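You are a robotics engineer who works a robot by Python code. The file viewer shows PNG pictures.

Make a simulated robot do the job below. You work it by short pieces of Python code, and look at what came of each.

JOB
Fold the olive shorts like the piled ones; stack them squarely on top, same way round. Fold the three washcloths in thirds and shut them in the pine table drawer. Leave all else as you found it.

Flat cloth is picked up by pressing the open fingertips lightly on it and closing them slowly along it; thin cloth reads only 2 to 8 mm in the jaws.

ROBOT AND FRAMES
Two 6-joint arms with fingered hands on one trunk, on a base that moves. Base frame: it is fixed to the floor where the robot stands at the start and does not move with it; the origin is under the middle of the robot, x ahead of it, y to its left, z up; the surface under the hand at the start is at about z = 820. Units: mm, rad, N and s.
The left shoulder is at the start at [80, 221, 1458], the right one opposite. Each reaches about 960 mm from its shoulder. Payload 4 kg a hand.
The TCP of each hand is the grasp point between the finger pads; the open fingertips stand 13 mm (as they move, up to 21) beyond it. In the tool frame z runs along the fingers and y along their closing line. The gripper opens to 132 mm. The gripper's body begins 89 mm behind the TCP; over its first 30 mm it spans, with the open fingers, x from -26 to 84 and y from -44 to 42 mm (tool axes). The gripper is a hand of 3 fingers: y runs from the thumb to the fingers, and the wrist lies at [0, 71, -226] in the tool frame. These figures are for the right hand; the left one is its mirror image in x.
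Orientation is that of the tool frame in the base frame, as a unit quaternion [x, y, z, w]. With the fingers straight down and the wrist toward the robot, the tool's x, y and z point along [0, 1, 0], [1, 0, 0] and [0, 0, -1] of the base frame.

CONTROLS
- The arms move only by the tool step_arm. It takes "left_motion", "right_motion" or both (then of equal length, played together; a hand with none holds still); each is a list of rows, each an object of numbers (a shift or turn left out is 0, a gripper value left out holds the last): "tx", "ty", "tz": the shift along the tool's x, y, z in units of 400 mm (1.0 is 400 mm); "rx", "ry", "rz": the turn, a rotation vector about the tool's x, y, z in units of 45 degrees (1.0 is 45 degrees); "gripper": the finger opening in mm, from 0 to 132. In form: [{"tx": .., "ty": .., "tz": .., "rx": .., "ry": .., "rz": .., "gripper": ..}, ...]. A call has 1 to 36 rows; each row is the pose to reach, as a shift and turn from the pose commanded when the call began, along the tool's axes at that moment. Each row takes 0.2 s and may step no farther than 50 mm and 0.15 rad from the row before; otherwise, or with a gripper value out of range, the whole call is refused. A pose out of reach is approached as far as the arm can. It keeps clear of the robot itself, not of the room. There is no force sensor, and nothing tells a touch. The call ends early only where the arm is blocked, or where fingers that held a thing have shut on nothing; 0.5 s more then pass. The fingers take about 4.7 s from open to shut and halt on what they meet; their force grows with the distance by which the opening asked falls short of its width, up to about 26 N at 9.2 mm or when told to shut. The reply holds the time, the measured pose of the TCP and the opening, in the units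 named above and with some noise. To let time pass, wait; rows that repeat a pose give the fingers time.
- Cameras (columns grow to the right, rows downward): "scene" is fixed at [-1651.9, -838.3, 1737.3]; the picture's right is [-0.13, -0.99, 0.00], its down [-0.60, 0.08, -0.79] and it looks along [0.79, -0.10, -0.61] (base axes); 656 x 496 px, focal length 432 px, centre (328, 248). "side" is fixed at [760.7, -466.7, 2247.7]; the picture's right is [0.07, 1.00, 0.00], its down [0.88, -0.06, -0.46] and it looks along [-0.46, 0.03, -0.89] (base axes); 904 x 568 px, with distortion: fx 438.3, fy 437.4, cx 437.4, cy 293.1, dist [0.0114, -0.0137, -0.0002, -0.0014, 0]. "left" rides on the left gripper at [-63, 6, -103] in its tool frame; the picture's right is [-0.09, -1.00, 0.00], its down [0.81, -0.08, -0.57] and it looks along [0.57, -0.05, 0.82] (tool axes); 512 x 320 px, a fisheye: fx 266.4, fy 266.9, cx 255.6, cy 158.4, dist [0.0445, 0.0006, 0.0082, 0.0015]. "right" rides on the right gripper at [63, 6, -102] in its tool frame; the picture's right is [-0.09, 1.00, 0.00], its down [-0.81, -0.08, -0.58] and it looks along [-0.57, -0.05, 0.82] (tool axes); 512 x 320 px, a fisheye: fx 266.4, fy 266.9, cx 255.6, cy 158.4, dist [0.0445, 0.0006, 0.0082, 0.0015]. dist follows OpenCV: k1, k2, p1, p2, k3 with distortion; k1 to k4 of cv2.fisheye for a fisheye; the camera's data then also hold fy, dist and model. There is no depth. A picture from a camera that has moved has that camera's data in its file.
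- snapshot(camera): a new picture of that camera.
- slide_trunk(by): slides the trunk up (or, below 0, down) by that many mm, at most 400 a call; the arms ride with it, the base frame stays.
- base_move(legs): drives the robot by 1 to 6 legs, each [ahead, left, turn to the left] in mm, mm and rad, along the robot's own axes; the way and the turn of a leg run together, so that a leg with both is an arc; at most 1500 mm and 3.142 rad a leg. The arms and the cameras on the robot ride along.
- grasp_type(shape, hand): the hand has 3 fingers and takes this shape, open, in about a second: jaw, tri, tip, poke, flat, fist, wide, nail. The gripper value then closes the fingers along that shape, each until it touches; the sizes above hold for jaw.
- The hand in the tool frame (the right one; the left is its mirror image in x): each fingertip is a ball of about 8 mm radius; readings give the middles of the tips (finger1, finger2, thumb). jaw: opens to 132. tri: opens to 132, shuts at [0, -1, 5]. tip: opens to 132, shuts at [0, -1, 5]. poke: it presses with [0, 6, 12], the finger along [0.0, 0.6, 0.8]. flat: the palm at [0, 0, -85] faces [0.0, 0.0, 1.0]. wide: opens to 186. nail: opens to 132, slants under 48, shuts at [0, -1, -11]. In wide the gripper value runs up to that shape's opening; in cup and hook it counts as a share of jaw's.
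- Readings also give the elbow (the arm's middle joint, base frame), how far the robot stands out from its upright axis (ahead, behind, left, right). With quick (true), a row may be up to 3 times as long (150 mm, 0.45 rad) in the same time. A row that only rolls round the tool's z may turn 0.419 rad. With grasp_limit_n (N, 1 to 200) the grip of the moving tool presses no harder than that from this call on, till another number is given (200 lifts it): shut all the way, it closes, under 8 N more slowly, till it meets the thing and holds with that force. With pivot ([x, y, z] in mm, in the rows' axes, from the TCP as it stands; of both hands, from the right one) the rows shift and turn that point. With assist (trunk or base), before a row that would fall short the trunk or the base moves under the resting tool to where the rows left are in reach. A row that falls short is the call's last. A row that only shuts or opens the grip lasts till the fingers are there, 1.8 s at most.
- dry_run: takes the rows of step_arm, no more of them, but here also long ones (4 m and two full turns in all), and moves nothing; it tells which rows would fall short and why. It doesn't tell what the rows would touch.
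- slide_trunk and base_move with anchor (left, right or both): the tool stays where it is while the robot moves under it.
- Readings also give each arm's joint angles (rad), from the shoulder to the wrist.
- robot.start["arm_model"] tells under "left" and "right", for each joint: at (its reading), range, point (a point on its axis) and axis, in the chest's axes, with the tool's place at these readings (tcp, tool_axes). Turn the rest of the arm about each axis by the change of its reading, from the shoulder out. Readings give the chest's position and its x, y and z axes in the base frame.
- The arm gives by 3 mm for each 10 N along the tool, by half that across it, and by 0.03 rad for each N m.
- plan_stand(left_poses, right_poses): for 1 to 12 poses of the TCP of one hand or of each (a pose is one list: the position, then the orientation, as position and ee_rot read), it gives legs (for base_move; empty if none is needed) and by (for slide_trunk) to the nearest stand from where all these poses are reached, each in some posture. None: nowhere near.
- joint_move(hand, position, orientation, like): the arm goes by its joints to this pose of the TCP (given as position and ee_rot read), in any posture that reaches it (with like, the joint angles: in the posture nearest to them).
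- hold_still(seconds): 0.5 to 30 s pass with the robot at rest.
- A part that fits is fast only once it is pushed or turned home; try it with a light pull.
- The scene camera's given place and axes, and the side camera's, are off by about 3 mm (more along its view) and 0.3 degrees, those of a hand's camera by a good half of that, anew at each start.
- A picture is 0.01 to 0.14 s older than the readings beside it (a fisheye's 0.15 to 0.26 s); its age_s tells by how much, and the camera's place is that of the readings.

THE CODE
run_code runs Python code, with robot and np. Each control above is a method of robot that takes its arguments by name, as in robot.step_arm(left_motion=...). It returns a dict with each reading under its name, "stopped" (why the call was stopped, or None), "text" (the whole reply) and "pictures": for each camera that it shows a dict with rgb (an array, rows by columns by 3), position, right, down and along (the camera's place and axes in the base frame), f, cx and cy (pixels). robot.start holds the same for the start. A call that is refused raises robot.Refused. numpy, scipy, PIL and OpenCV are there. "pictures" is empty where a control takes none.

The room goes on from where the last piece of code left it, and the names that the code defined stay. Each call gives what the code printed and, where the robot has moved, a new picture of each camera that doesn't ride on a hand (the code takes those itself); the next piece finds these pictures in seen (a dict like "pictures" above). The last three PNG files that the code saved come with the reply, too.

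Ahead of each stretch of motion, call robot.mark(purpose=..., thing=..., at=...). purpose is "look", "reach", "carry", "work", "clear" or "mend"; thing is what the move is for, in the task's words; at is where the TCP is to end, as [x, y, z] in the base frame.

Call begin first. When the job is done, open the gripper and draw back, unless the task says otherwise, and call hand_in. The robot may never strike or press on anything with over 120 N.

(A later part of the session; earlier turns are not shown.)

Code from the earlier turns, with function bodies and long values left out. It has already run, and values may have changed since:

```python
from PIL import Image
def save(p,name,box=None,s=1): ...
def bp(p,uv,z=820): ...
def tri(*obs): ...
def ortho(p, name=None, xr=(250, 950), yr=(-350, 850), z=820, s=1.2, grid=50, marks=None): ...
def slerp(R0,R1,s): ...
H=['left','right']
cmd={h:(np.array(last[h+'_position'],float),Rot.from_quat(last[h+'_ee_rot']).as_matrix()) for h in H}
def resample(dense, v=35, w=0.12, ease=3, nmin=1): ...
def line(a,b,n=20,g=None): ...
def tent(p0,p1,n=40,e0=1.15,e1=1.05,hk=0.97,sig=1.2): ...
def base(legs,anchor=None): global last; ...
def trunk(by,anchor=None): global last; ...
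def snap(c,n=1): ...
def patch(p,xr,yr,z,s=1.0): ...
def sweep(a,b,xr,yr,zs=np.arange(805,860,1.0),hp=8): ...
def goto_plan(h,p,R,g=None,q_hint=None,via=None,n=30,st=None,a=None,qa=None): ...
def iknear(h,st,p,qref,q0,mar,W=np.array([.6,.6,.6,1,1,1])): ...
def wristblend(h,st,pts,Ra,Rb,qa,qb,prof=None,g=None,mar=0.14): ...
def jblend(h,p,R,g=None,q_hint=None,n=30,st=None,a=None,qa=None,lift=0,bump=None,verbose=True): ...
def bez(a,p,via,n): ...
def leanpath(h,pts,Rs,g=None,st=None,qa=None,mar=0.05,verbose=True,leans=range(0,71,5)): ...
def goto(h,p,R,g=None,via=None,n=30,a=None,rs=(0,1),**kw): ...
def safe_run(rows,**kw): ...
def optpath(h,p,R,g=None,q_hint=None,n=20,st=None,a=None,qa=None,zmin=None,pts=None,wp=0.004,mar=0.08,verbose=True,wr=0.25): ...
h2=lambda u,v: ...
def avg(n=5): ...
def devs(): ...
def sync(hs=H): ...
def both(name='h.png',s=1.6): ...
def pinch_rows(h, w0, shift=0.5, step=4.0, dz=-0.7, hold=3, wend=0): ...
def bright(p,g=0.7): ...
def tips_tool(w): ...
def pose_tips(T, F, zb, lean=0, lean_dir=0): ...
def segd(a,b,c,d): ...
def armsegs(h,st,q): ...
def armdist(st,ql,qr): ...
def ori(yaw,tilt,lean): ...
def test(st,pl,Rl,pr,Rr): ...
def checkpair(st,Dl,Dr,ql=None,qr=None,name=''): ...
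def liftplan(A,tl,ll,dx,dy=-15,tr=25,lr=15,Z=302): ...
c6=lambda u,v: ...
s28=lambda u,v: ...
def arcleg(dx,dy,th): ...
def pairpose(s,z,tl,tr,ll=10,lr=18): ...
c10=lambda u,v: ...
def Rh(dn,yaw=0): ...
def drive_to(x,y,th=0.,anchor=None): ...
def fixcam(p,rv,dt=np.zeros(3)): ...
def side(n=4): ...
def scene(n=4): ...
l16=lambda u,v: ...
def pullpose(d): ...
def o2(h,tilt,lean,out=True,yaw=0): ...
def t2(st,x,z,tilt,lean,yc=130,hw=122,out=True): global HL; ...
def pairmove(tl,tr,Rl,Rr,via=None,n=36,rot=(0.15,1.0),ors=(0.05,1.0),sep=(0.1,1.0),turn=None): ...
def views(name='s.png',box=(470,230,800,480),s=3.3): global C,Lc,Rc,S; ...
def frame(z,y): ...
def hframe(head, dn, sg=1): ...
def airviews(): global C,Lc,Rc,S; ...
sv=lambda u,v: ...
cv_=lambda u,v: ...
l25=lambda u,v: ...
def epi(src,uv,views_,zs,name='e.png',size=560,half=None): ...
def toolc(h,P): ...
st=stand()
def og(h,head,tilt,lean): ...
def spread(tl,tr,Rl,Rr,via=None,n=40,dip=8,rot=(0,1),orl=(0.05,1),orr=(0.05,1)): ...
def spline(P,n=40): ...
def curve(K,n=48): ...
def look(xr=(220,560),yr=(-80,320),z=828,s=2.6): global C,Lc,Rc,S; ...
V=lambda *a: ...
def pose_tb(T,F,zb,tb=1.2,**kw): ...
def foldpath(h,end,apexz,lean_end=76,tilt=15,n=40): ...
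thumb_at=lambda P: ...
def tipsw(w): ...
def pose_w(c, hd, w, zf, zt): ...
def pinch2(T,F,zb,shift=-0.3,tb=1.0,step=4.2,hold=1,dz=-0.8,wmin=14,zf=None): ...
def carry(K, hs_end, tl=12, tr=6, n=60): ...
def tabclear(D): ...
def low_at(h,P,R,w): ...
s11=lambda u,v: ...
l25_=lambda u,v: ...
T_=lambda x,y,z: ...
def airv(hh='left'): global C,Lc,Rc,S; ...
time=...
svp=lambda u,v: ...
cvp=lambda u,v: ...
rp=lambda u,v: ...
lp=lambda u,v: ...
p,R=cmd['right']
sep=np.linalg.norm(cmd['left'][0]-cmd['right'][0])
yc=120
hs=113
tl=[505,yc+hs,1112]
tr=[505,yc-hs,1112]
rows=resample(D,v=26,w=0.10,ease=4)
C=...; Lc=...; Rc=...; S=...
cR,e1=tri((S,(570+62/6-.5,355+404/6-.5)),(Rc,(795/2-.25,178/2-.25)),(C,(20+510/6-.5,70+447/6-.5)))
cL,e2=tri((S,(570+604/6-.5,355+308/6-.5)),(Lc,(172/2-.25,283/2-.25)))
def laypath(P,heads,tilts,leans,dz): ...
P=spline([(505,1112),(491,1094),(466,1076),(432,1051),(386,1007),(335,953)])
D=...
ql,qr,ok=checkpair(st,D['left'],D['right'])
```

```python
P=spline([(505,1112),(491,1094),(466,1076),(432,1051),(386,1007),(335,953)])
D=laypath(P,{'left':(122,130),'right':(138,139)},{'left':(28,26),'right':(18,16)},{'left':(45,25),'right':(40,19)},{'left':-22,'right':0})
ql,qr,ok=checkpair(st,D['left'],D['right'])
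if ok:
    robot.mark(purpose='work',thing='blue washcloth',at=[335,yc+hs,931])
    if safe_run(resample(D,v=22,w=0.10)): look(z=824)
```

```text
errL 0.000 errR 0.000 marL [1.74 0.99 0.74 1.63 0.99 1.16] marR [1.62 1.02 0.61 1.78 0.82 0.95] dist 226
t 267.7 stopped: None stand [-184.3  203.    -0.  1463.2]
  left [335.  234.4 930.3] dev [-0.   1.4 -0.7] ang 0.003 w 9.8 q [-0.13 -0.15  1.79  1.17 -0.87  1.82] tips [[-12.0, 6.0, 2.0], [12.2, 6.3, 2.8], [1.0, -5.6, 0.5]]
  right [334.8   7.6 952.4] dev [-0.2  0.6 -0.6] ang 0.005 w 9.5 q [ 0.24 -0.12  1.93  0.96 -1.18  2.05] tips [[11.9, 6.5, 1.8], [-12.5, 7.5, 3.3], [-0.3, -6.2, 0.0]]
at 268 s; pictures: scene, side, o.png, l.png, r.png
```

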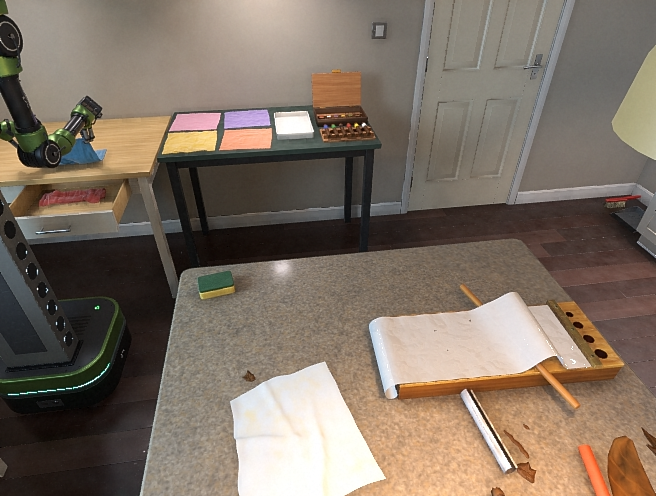

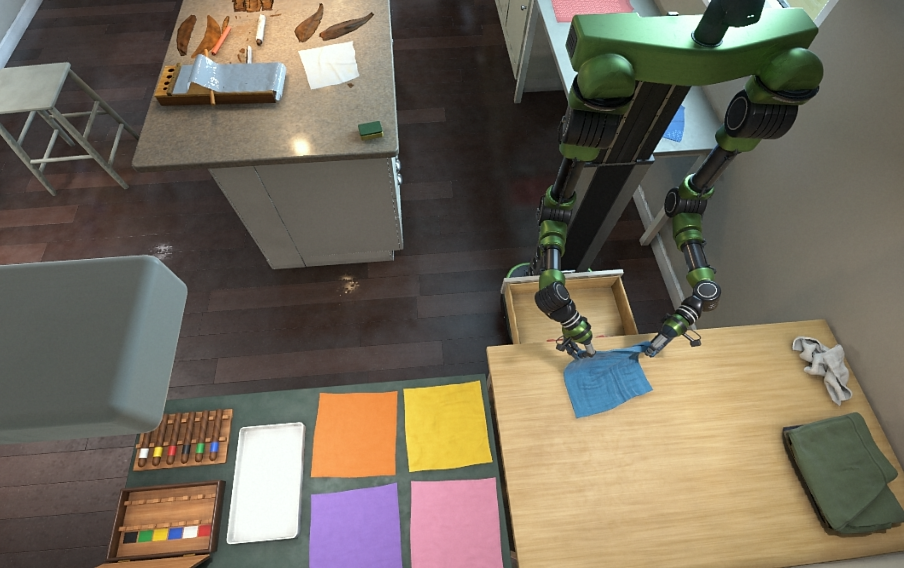

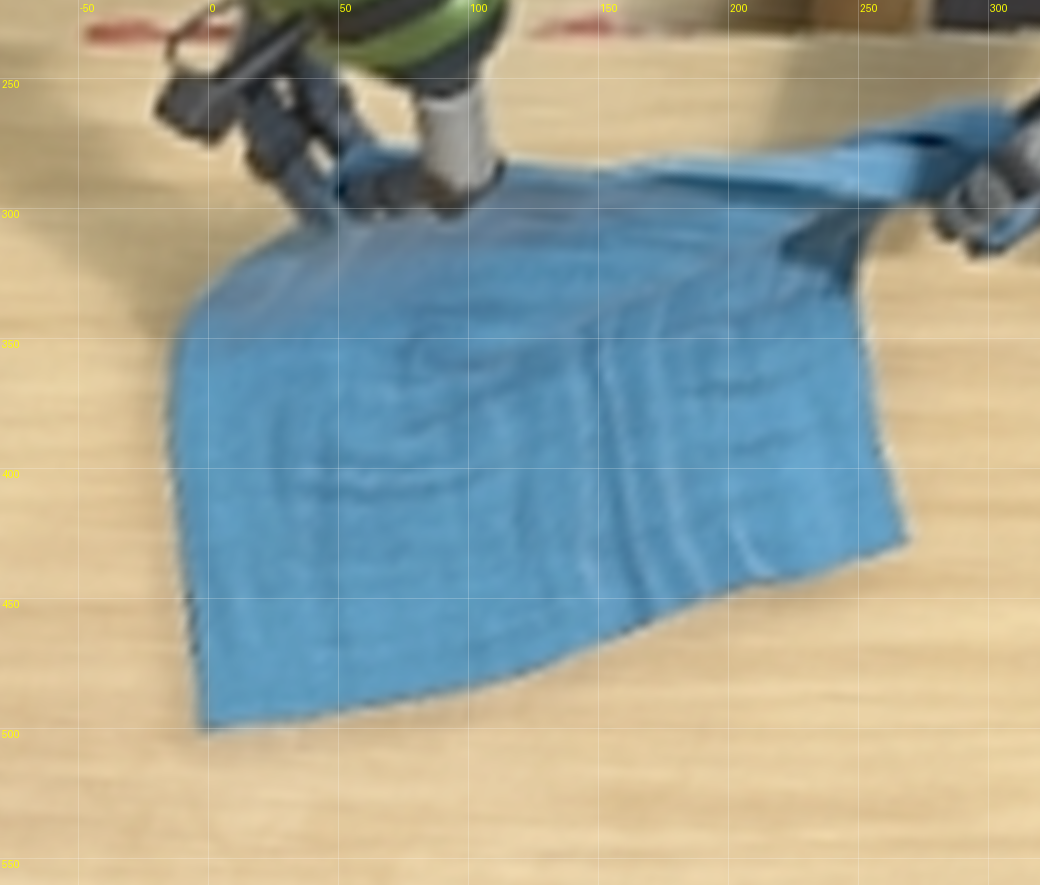

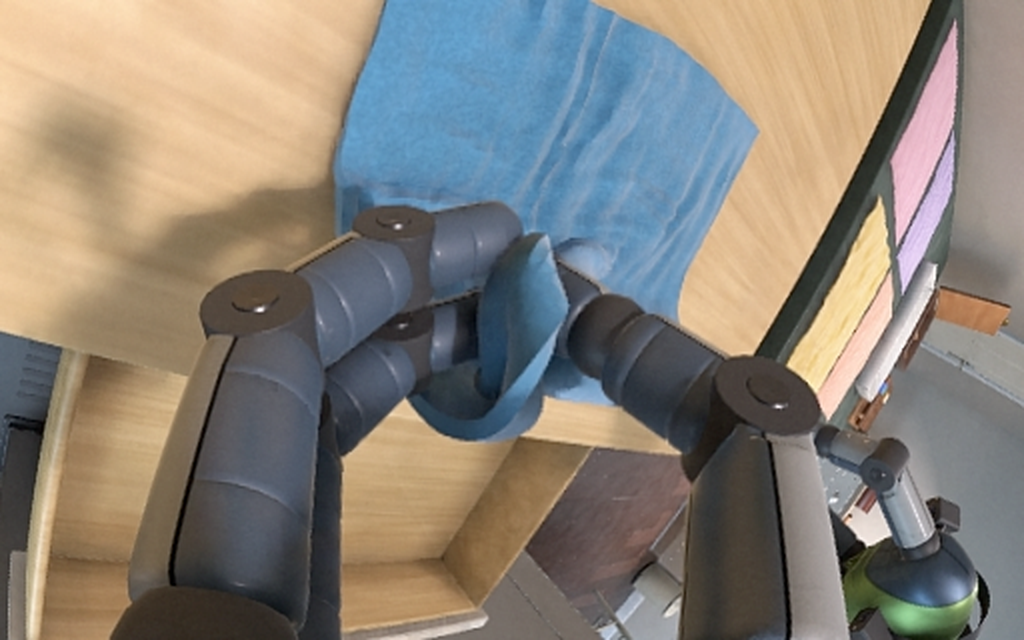

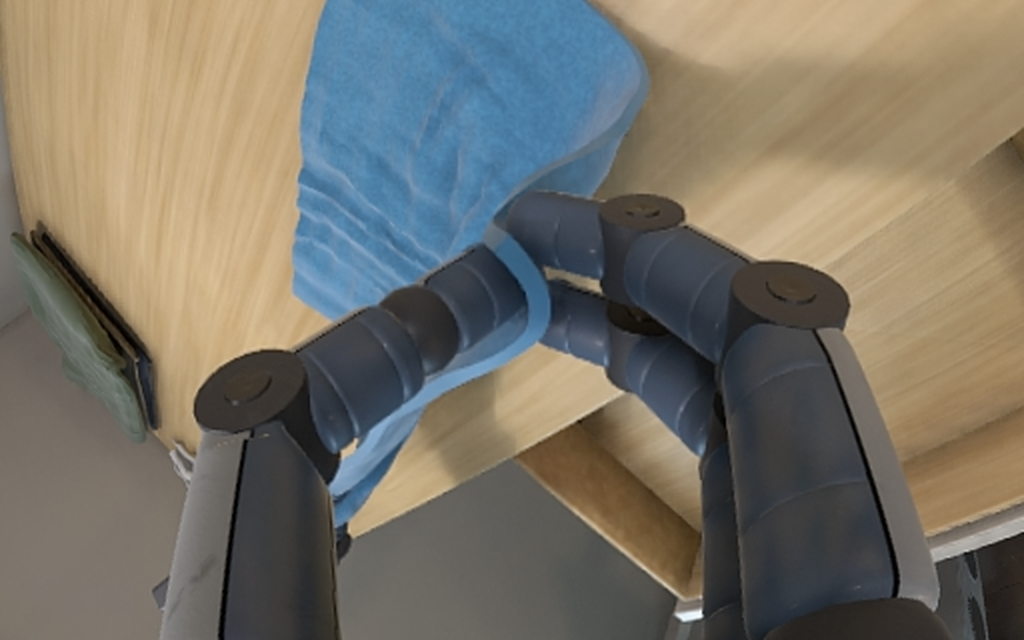

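```python
KL=[(335,233,931,130,26,25),(292,219,909,133,26,22),(260,207,885,136,26,20),(263,204,872,139,26,18),(283,207,860,141,26,16),(298,210,854,142,26,14)]
KR=[(335,7,953,139,16,19),(318,-4,929,139,13,13),(312,-11,903,139,10,7),(326,-10,882,140,7,0),(354,-6,861,140,4,-9),(374,-3,849,140,2,-15)]
D={h:[(k[:3],og(h,*k[3:]),None) for k in curve(K)] for h,K in (('left',KL),('right',KR))}
for h in H: D[h][0]=(cmd[h][0],cmd[h][1],None)
ql,qr,ok=checkpair(st,D['left'],D['right']); print(max(np.linalg.norm(a[0]-b[0]) for a,b in zip(D['left'],D['right'])))
rows=resample(D,v=17,w=0.10); print(len(rows['left']))
if ok:
    robot.mark(purpose='work',thing='blue washcloth',at=[298,210,854])
    if safe_run(rows): look()
```

```text
errL 0.000 errR 0.001 marL [1.57 0.84 0.72 1.71 1.14 0.83] marR [1.62 1.02 0.62 1.9  0.67 0.62] dist 223
227.06827167175956
13
t 271.7 stopped: None stand [-184.4  203.    -0.  1463.2]
  left [298.3 211.  854. ] dev [0.3 1.  0. ] ang 0.003 w 9.8 q [-0.24 -0.17  1.65  1.04 -0.65  2.15] tips [[-12.0, 6.0, 2.0], [12.2, 6.3, 2.8], [1.0, -5.6, 0.5]]
  right [373.9  -2.1 849.2] dev [-0.1  0.9  0.2] ang 0.006 w 9.0 q [ 0.07  0.28  1.3   0.49 -1.33  2.38] tips [[11.9, 6.5, 1.8], [-11.2, 9.1, 4.0], [-0.3, -6.2, 0.0]]
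at 272 s; pictures: scene, side, o.png, l.png, r.png
```

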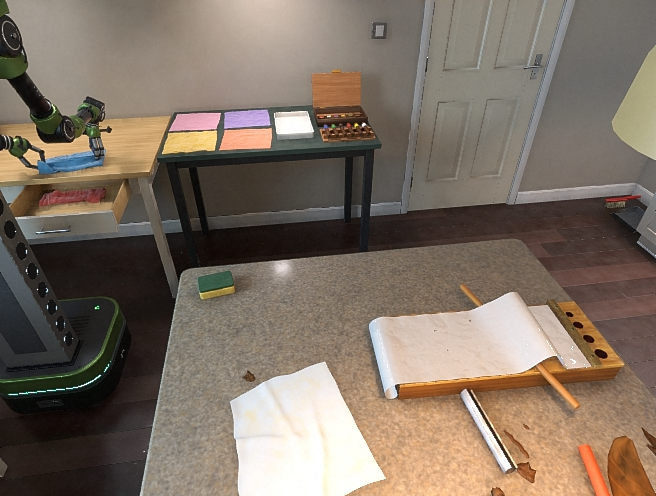

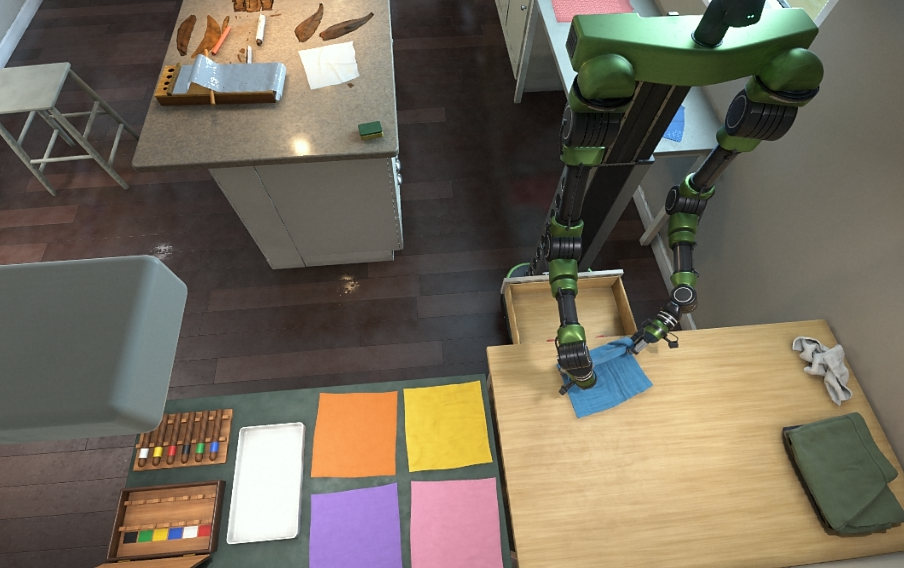

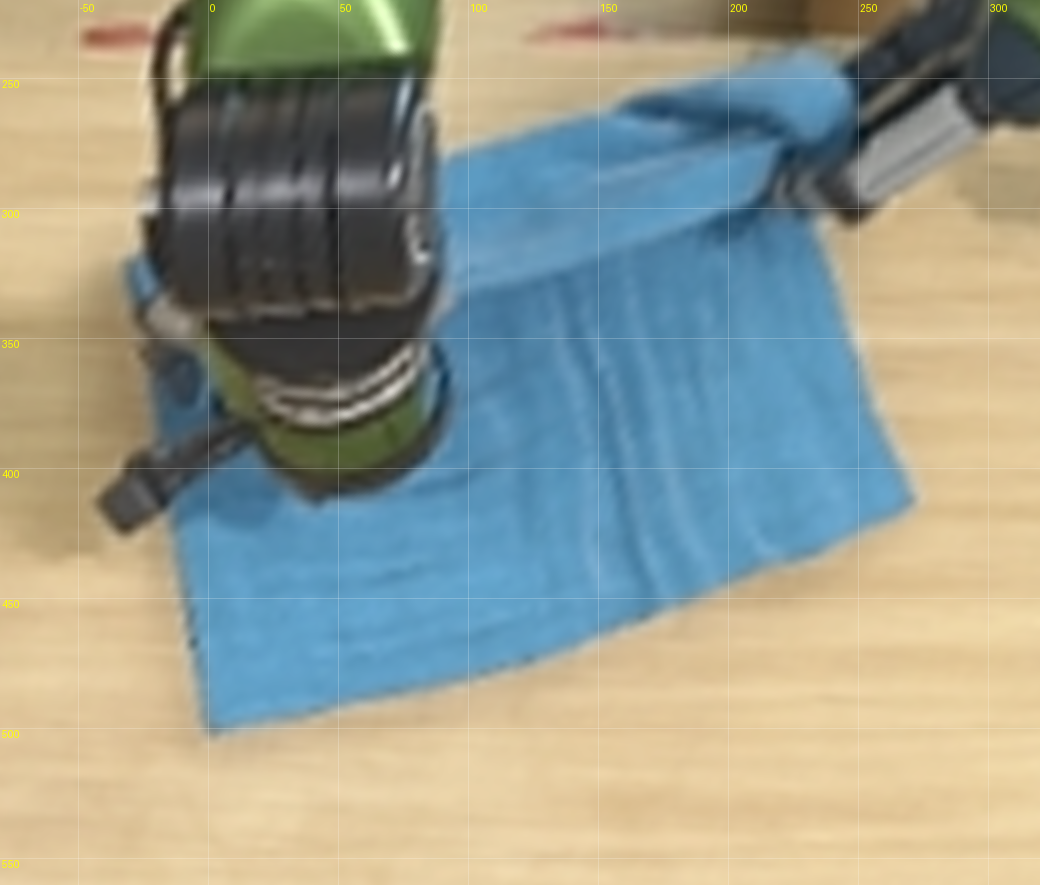

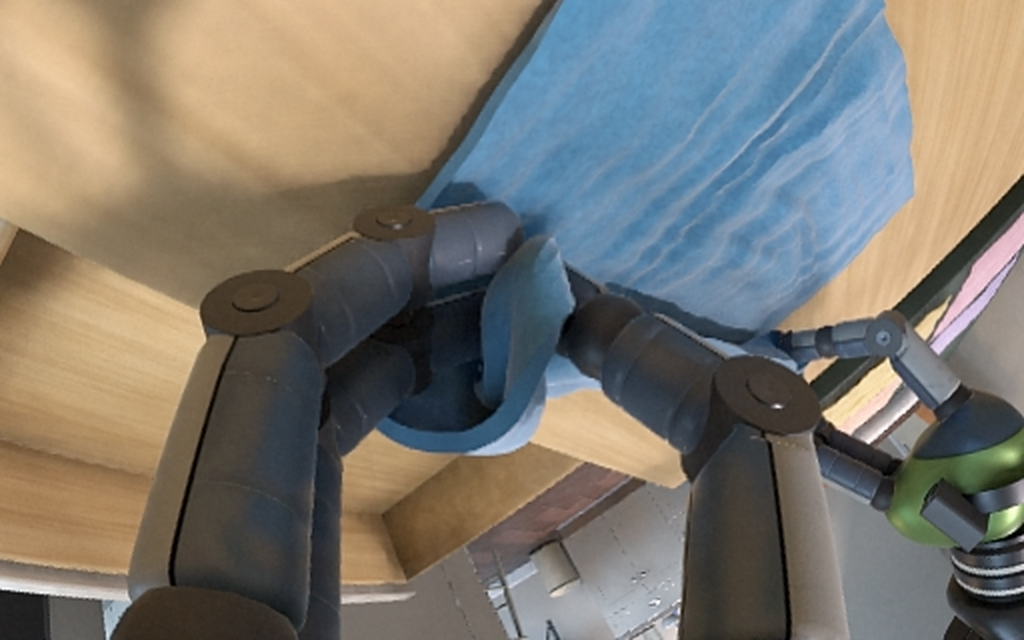

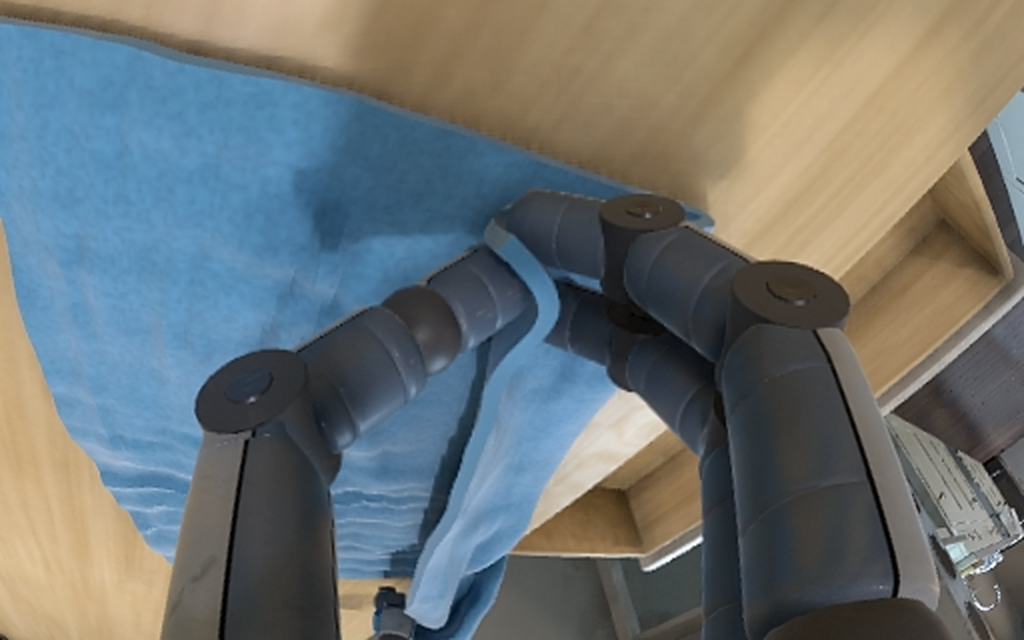

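```python
pl,Rl=cmd['left']; pr,Rr=cmd['right']; uu=V(.95,.31,0); vv=V(-.31,.95,0)
Rl2=og('left',148,22,32); pl2=V(323,221,858); pr2=V(386,1,848)
r0=resample({'left':line((pl,Rl),(pl2,Rl2)),'right':line((pr,Rr),(pr2,Rr))},v=10,w=0.09,ease=2)
rel={'left':[(pl2+vv*(1+2.5*i)+V(0,0,1.3*i),Rl2,float(w)) for i,w in enumerate((14,19,24,29))],
     'right':[(pr2+uu*1.5*i+V(0,0,1.5*i),Rr,float(w)) for i,w in enumerate((14,19,24,29))]}
hp={'right':pinch2((467.7,62.6),(480.5,6),821.5),'left':pinch2((419.4,200.6),(397.4,254),821.5)}
hov={h:(hp[h][0][0]+V(0,0,48),hp[h][0][1]) for h in H}
D={'left':goto('left',*hov['left'],g=41.,a=rel['left'][-1][:2],via=[rel['left'][-1][0]+vv*65+V(-5,0,20),hov['left'][0]+V(-35,35,25)],rs=(0.25,1)),
   'right':goto('right',*hov['right'],g=41.,a=rel['right'][-1][:2],via=[rel['right'][-1][0]+V(8,0,55),hov['right'][0]+V(-25,0,12)],rs=(0.25,1))}
r2=resample(D,v=20,w=0.12); print(len(r0['left']),len(r2['left']))
robot.mark(purpose='work',thing='blue washcloth',at=pl2.tolist())
if safe_run({h:r0[h]+rel[h] for h in H}):
    robot.mark(purpose='reach',thing='blue washcloth',at=hp['left'][0][0].round().tolist())
    if safe_run(r2): look(xr=(220,530),yr=(-70,320))
```

```text
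left lean 0 err 0.000 q [-0.28  0.34  1.31  0.53 -1.25  2.18] margins [1.61 0.87 0.81 1.46 0.79 0.81] OK
right lean 0 err 0.001 q [ 0.01  0.63  0.84  0.64 -1.63  1.32] margins [1.81 1.48 0.86 2.22 0.39 0.57] OK
5 14
t 274.6 stopped: None stand [-184.4  203.    -0.  1463.2]
  left [320.3 229.8 861.1] dev [-0.06  0.73 -0.8 ] ang 0.004 w 27.7 q [-0.26 -0.23  1.64  1.44 -0.4   1.62] tips [[-11.8, 22.2, 4.6], [11.9, 22.8, 5.5], [-0.3, -24.3, 4.8]]
  right [390.    3.1 851.9] dev [-0.27  0.71 -0.6 ] ang 0.006 w 28.6 q [ 0.06  0.33  1.24  0.49 -1.31  2.39] tips [[12.3, 22.3, 5.5], [-12.2, 21.9, 5.4], [-0.1, -24.0, 3.7]]
t 278.0 stopped: None stand [-184.4  203.    -0.  1463.2]
  left [408.8 228.1 880.9] dev [ 0.42  0.74 -0.42] ang 0.003 w 39.5 q [-0.27  0.35  1.3   0.53 -1.24  2.17] tips [[-12.6, 28.4, 4.9], [13.0, 27.7, 5.4], [0.5, -30.1, 4.9]]
  right [474.6  34.4 880.9] dev [ 0.49  0.16 -0.43] ang 0.004 w 40.3 q [ 0.01  0.64  0.82  0.64 -1.62  1.32] tips [[12.6, 28.2, 5.0], [-12.2, 28.1, 6.6], [0.1, -30.0, 3.8]]
at 278 s; pictures: scene, side, o.png, l.png, r.png
```

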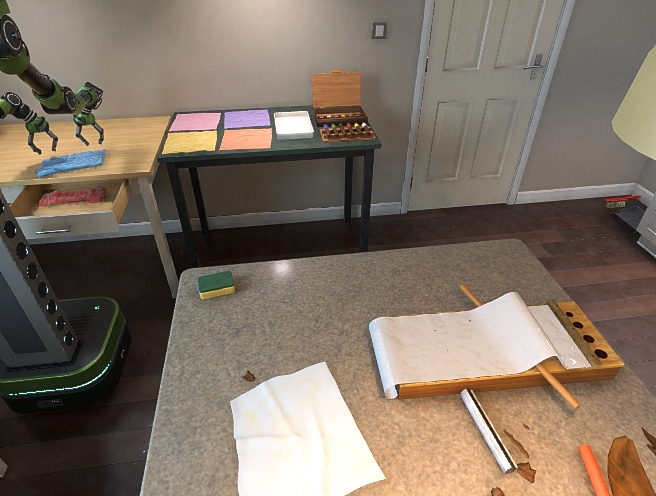

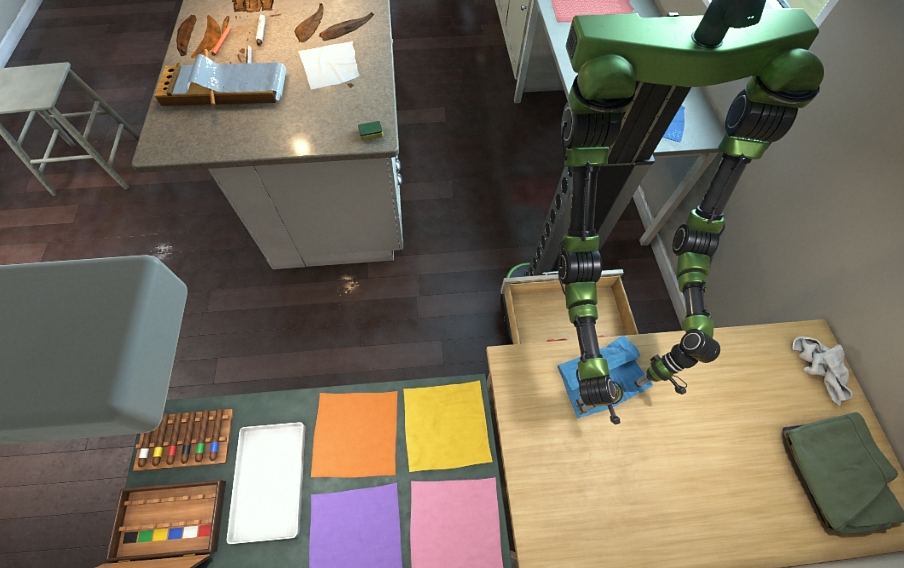

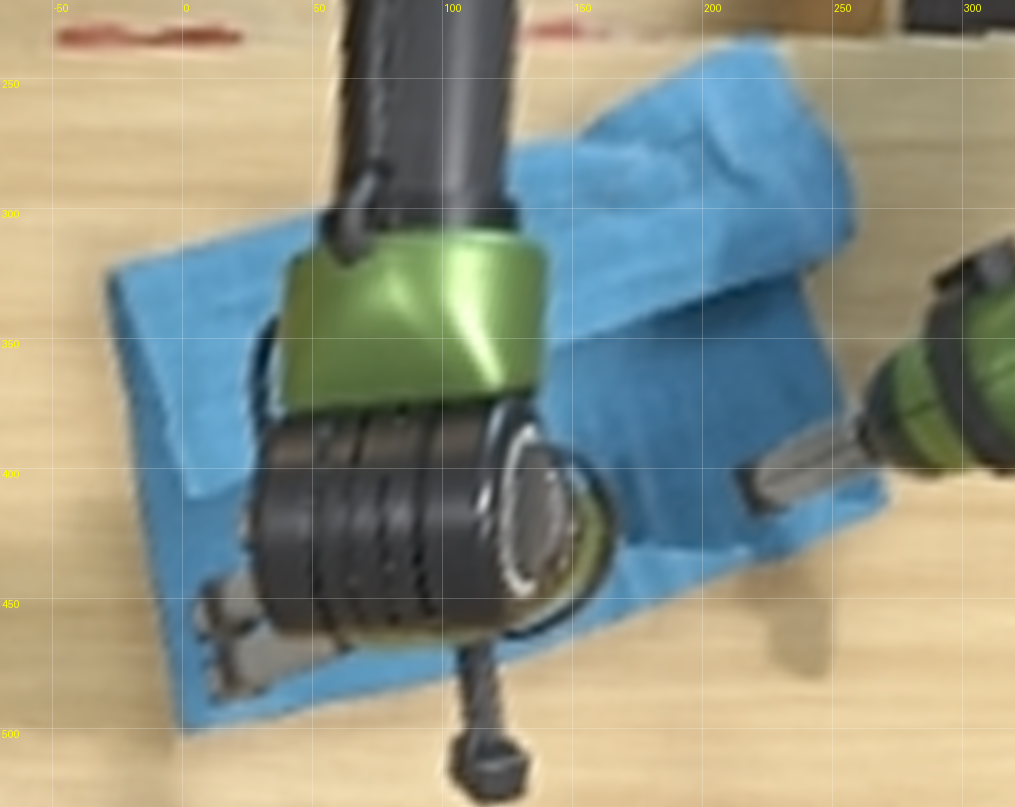

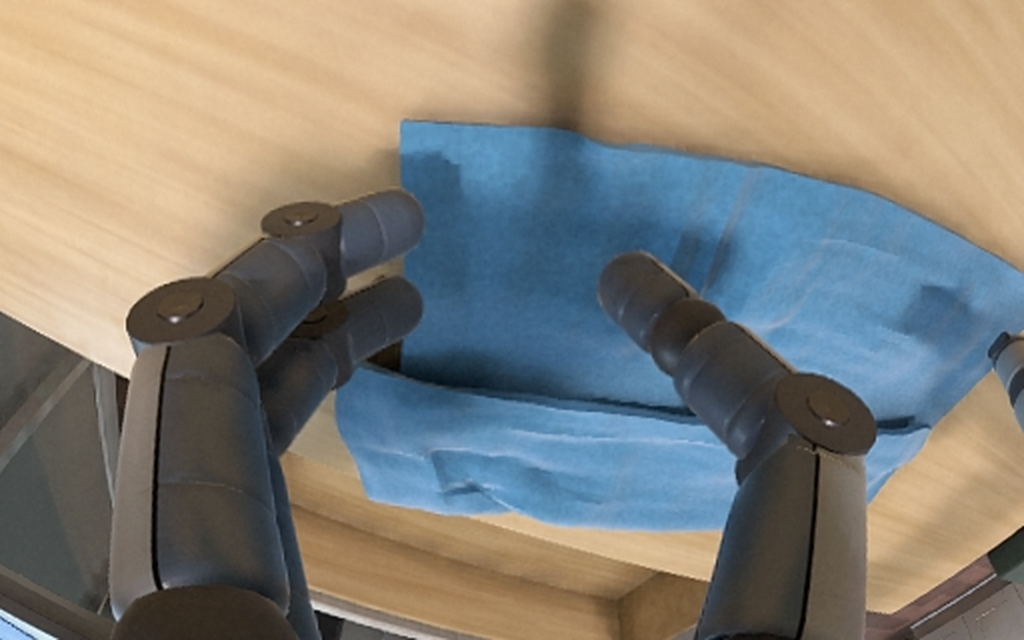

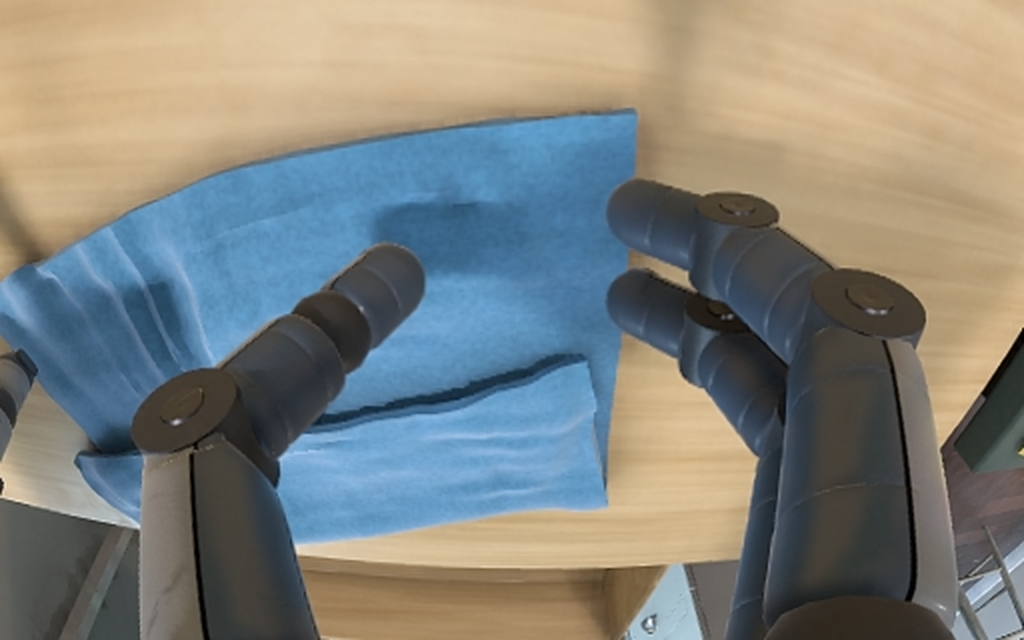

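```python
ortho(bright(Lc,.8),'l.png',(220,520),(-60,310),z=828,s=3); ortho(bright(Rc,.8),'r.png',(220,520),(-60,310),z=828,s=3)
h2_=lambda u,v:(u/2-.25,v/2-.25)
print('Lcorner',bp(Lc,h2_(401,122),824),'Rcorner',bp(Rc,h2_(636,112),824))
print('flap R',tri((Rc,h2_(586,362)),(Lc,h2_(930,430))))
```

```text
Lcorner [412.86 271.3  824.  ] Rcorner [506.23  -1.58 824.  ]
flap R (array([412.75,  -3.67, 831.39]), [1.1833906749663263, 1.1833906749661998])
at 278 s; pictures: l.png, r.png
```

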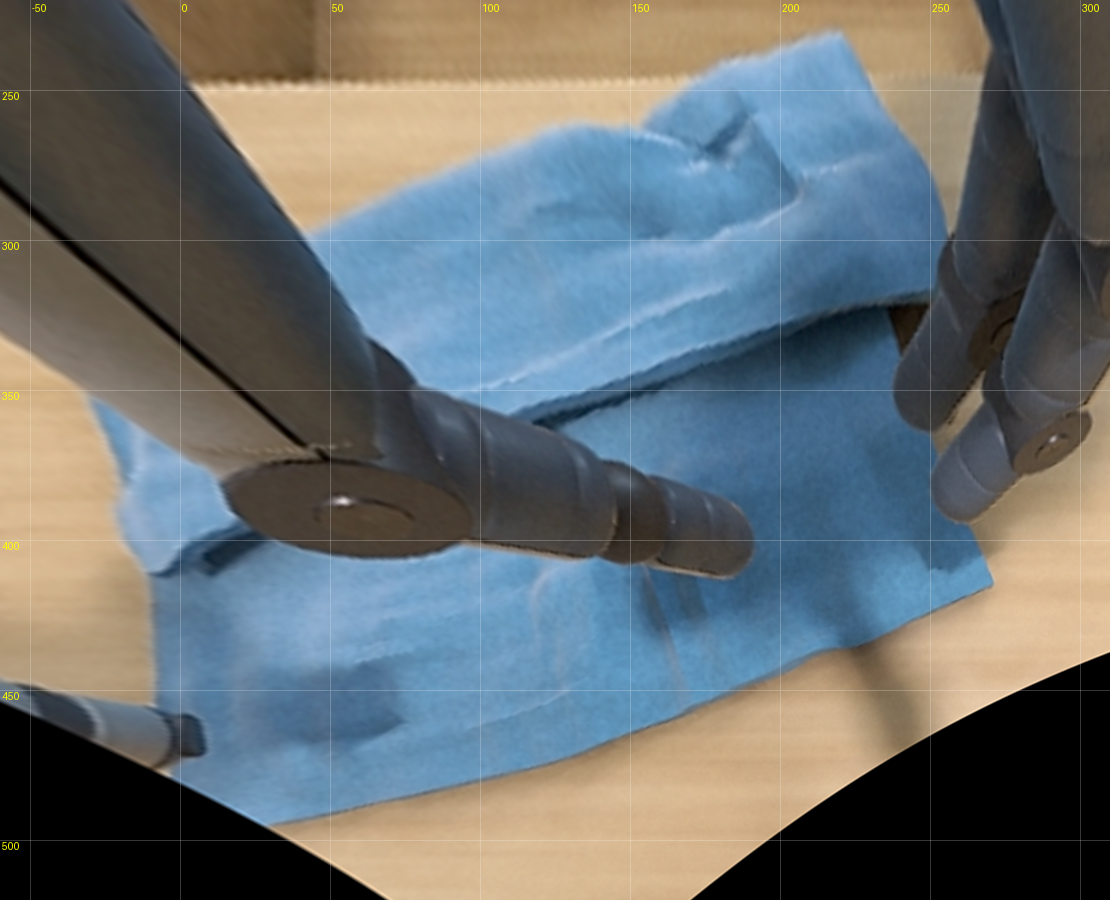

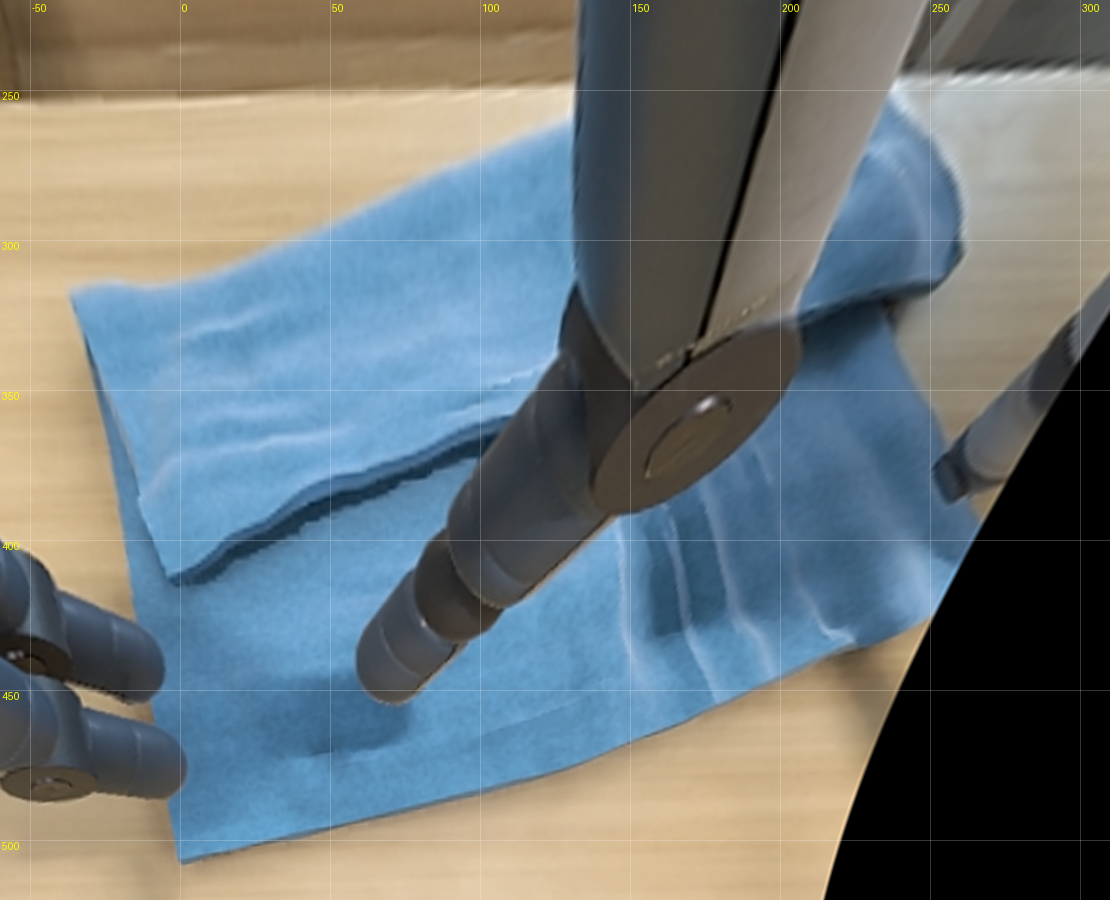

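```python
hp={'right':pinch2((471,61),(483,5),821.8,shift=-0.3,step=4.0,wmin=12),'left':pinch2((420,201),(398.5,254),821.8,shift=-0.3,step=4.0,wmin=12)}
print([hp[h][0][2] for h in H])
rows=resample({h:line(cmd[h],hp[h][0][:2]) for h in H},v=16,w=0.1,ease=2)
robot.mark(purpose='reach',thing='blue washcloth',at=hp['left'][0][0].round().tolist())
if safe_run(rows):
    safe_run({h:hp[h][1] for h in H}); look(xr=(220,530),yr=(-70,320))
```

```text
[40.69484242482009, 40.771284253105414]
t 279.6 stopped: None stand [-184.4  203.    -0.  1463.4]
  left [410.1 227.2 836.7] dev [ 0.87 -0.36  3.09] ang 0.012 w 40.6 q [-0.27  0.37  1.13  0.57 -1.12  2.07] tips [[-13.0, 29.1, 4.7], [12.5, 29.0, 5.2], [-0.8, -28.8, 3.4]]
  right [478.8  34.1 836.9] dev [1.79 1.16 3.29] ang 0.004 w 40.9 q [ 0.01  0.78  0.42  0.65 -1.41  1.17] tips [[12.6, 28.2, 5.0], [-11.9, 28.4, 4.2], [0.7, -29.0, 4.3]]
t 282.4 stopped: None stand [-184.4  203.    -0.  1463.3]
  left [413.4 219.8 833.5] dev [0.92 0.27 2.91] ang 0.005 w 7.3 q [-0.31  0.43  1.05  0.49 -1.12  2.13] tips [[-11.7, 5.7, 2.6], [12.5, 4.6, 2.4], [0.1, -1.7, -2.0]]
  right [477.1  41.6 833.7] dev [1.91 0.17 3.11] ang 0.007 w 10.9 q [-0.03  0.72  0.55  0.57 -1.41  1.25] tips [[12.0, 9.1, 2.7], [-12.1, 9.0, 2.8], [0.6, -6.9, 0.5]]
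at 283 s; pictures: scene, side, o.png, l.png, r.png
```

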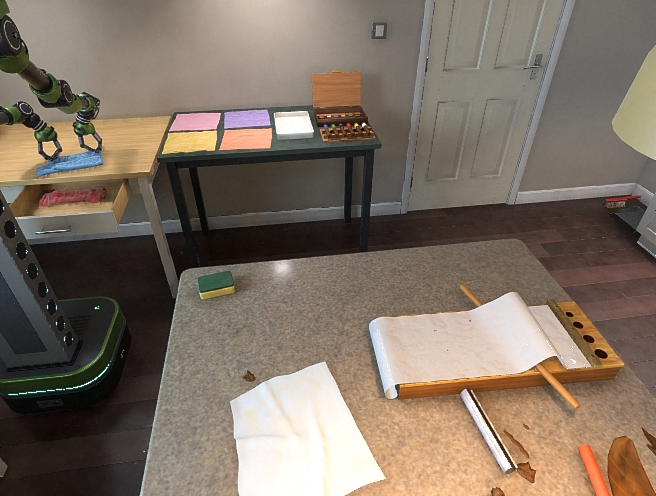

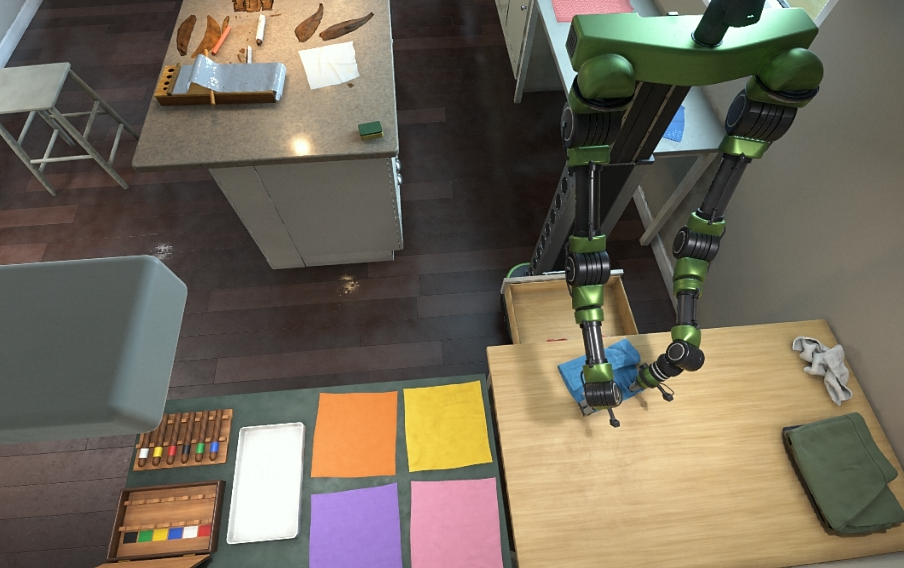

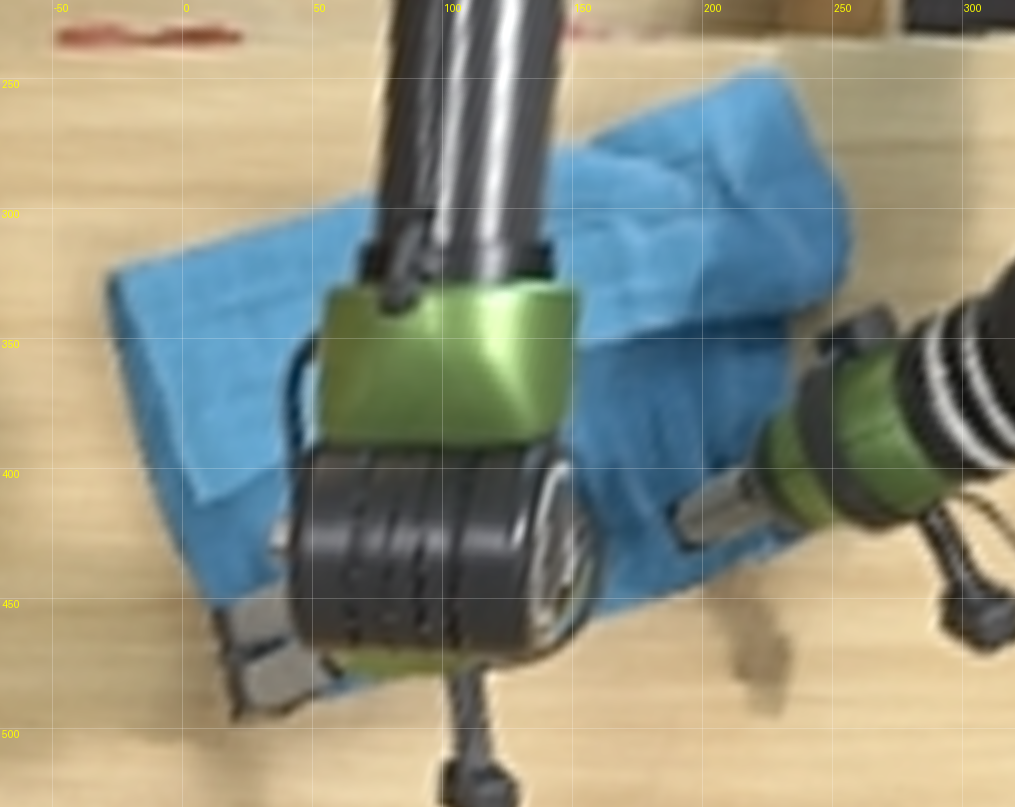

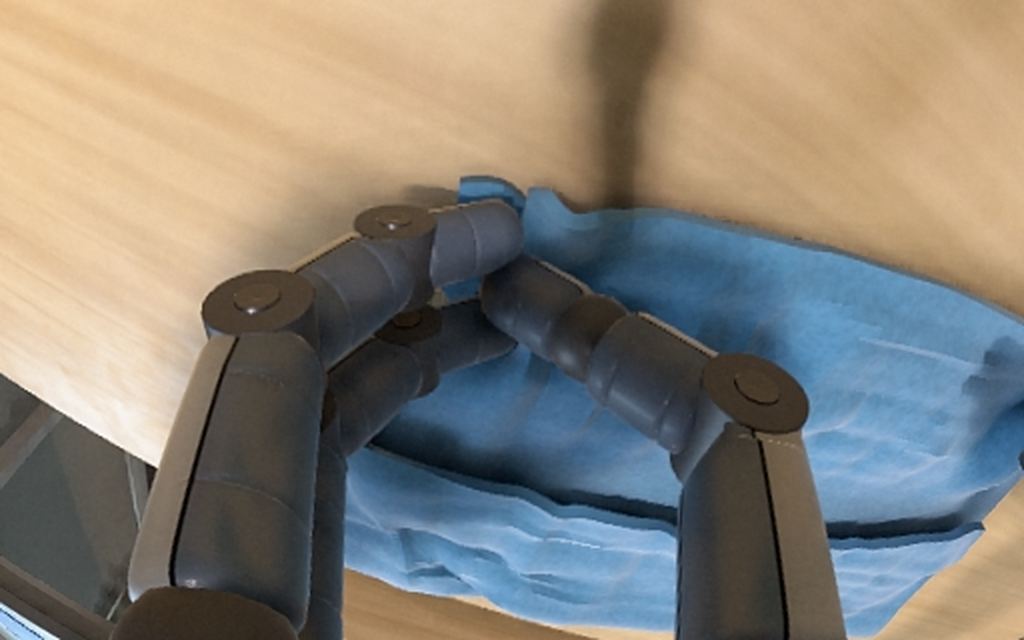

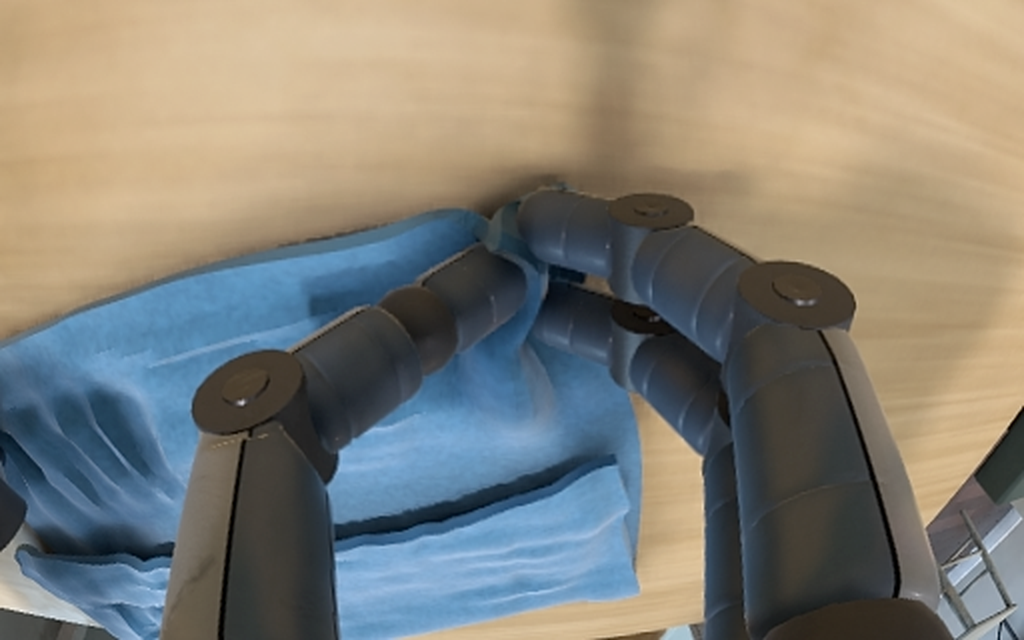

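```python
print(bp(Lc,h2_(460,178),826),bp(Lc,h2_(640,212),828))
first,prow=pinch2((431,172),(408.5,230),821.6,shift=0.3,tb=1.3,step=4.0,wmin=12); p,R,w=first; print(w)
p0,R0=cmd['left']; m=lambda f,z:(p0+(p-p0)*f+V(0,0,z),slerp(R0,R,f))
rows=[m(0,8)+(8.,),m(.15,15)+(16.,),m(.35,17)+(24.,),m(.55,17)+(32.,),m(.75,17)+(40.,),m(.9,16)+(w,),m(1,13)+(w,),m(1,8)+(w,),m(1,3)+(w,),(p,R,w)]
robot.mark(purpose='mend',thing='blue washcloth',at=p.round().tolist())
if safe_run({'left':rows}):
    safe_run({'left':prow}); look(xr=(220,530),yr=(-70,320))
```

```text
[427.86 241.15 826.  ] [441.53 203.27 828.  ]
45.71133337262592
t 285.3 stopped: None stand [-184.4  203.    -0.  1463.4]
  left [420.2 201.  836.9] dev [ 0.47 -0.05  3.54] ang 0.007 w 45.4 q [-0.31  0.43  1.03  0.57 -1.08  2.08] tips [[-11.2, 30.9, 5.2], [11.4, 31.9, 5.1], [0.2, -31.0, 3.9]]
  right [477.1  41.5 833.7] dev [1.91 0.07 3.11] ang 0.009 w 10.9 q [-0.03  0.72  0.55  0.57 -1.41  1.25] tips [[12.0, 9.1, 2.7], [-12.1, 9.0, 2.8], [0.6, -6.9, 0.5]]
t 287.8 stopped: None stand [-184.3  203.    -0.  1463.3]
  left [418.1 208.4 834.5] dev [ 2.   -2.01  4.26] ang 0.011 w 11.5 q [-0.33  0.46  1.    0.49 -1.11  2.12] tips [[-12.6, 6.5, 2.7], [11.8, 6.5, 3.0], [0.0, -6.9, 0.3]]
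  right [477.1  42.2 833.7] dev [1.91 0.77 3.11] ang 0.007 w 10.9 q [-0.03  0.72  0.56  0.58 -1.41  1.25] tips [[12.0, 9.1, 2.7], [-12.1, 9.0, 2.8], [0.6, -6.9, 0.5]]
at 288 s; pictures: scene, side, o.png, l.png, r.png
```

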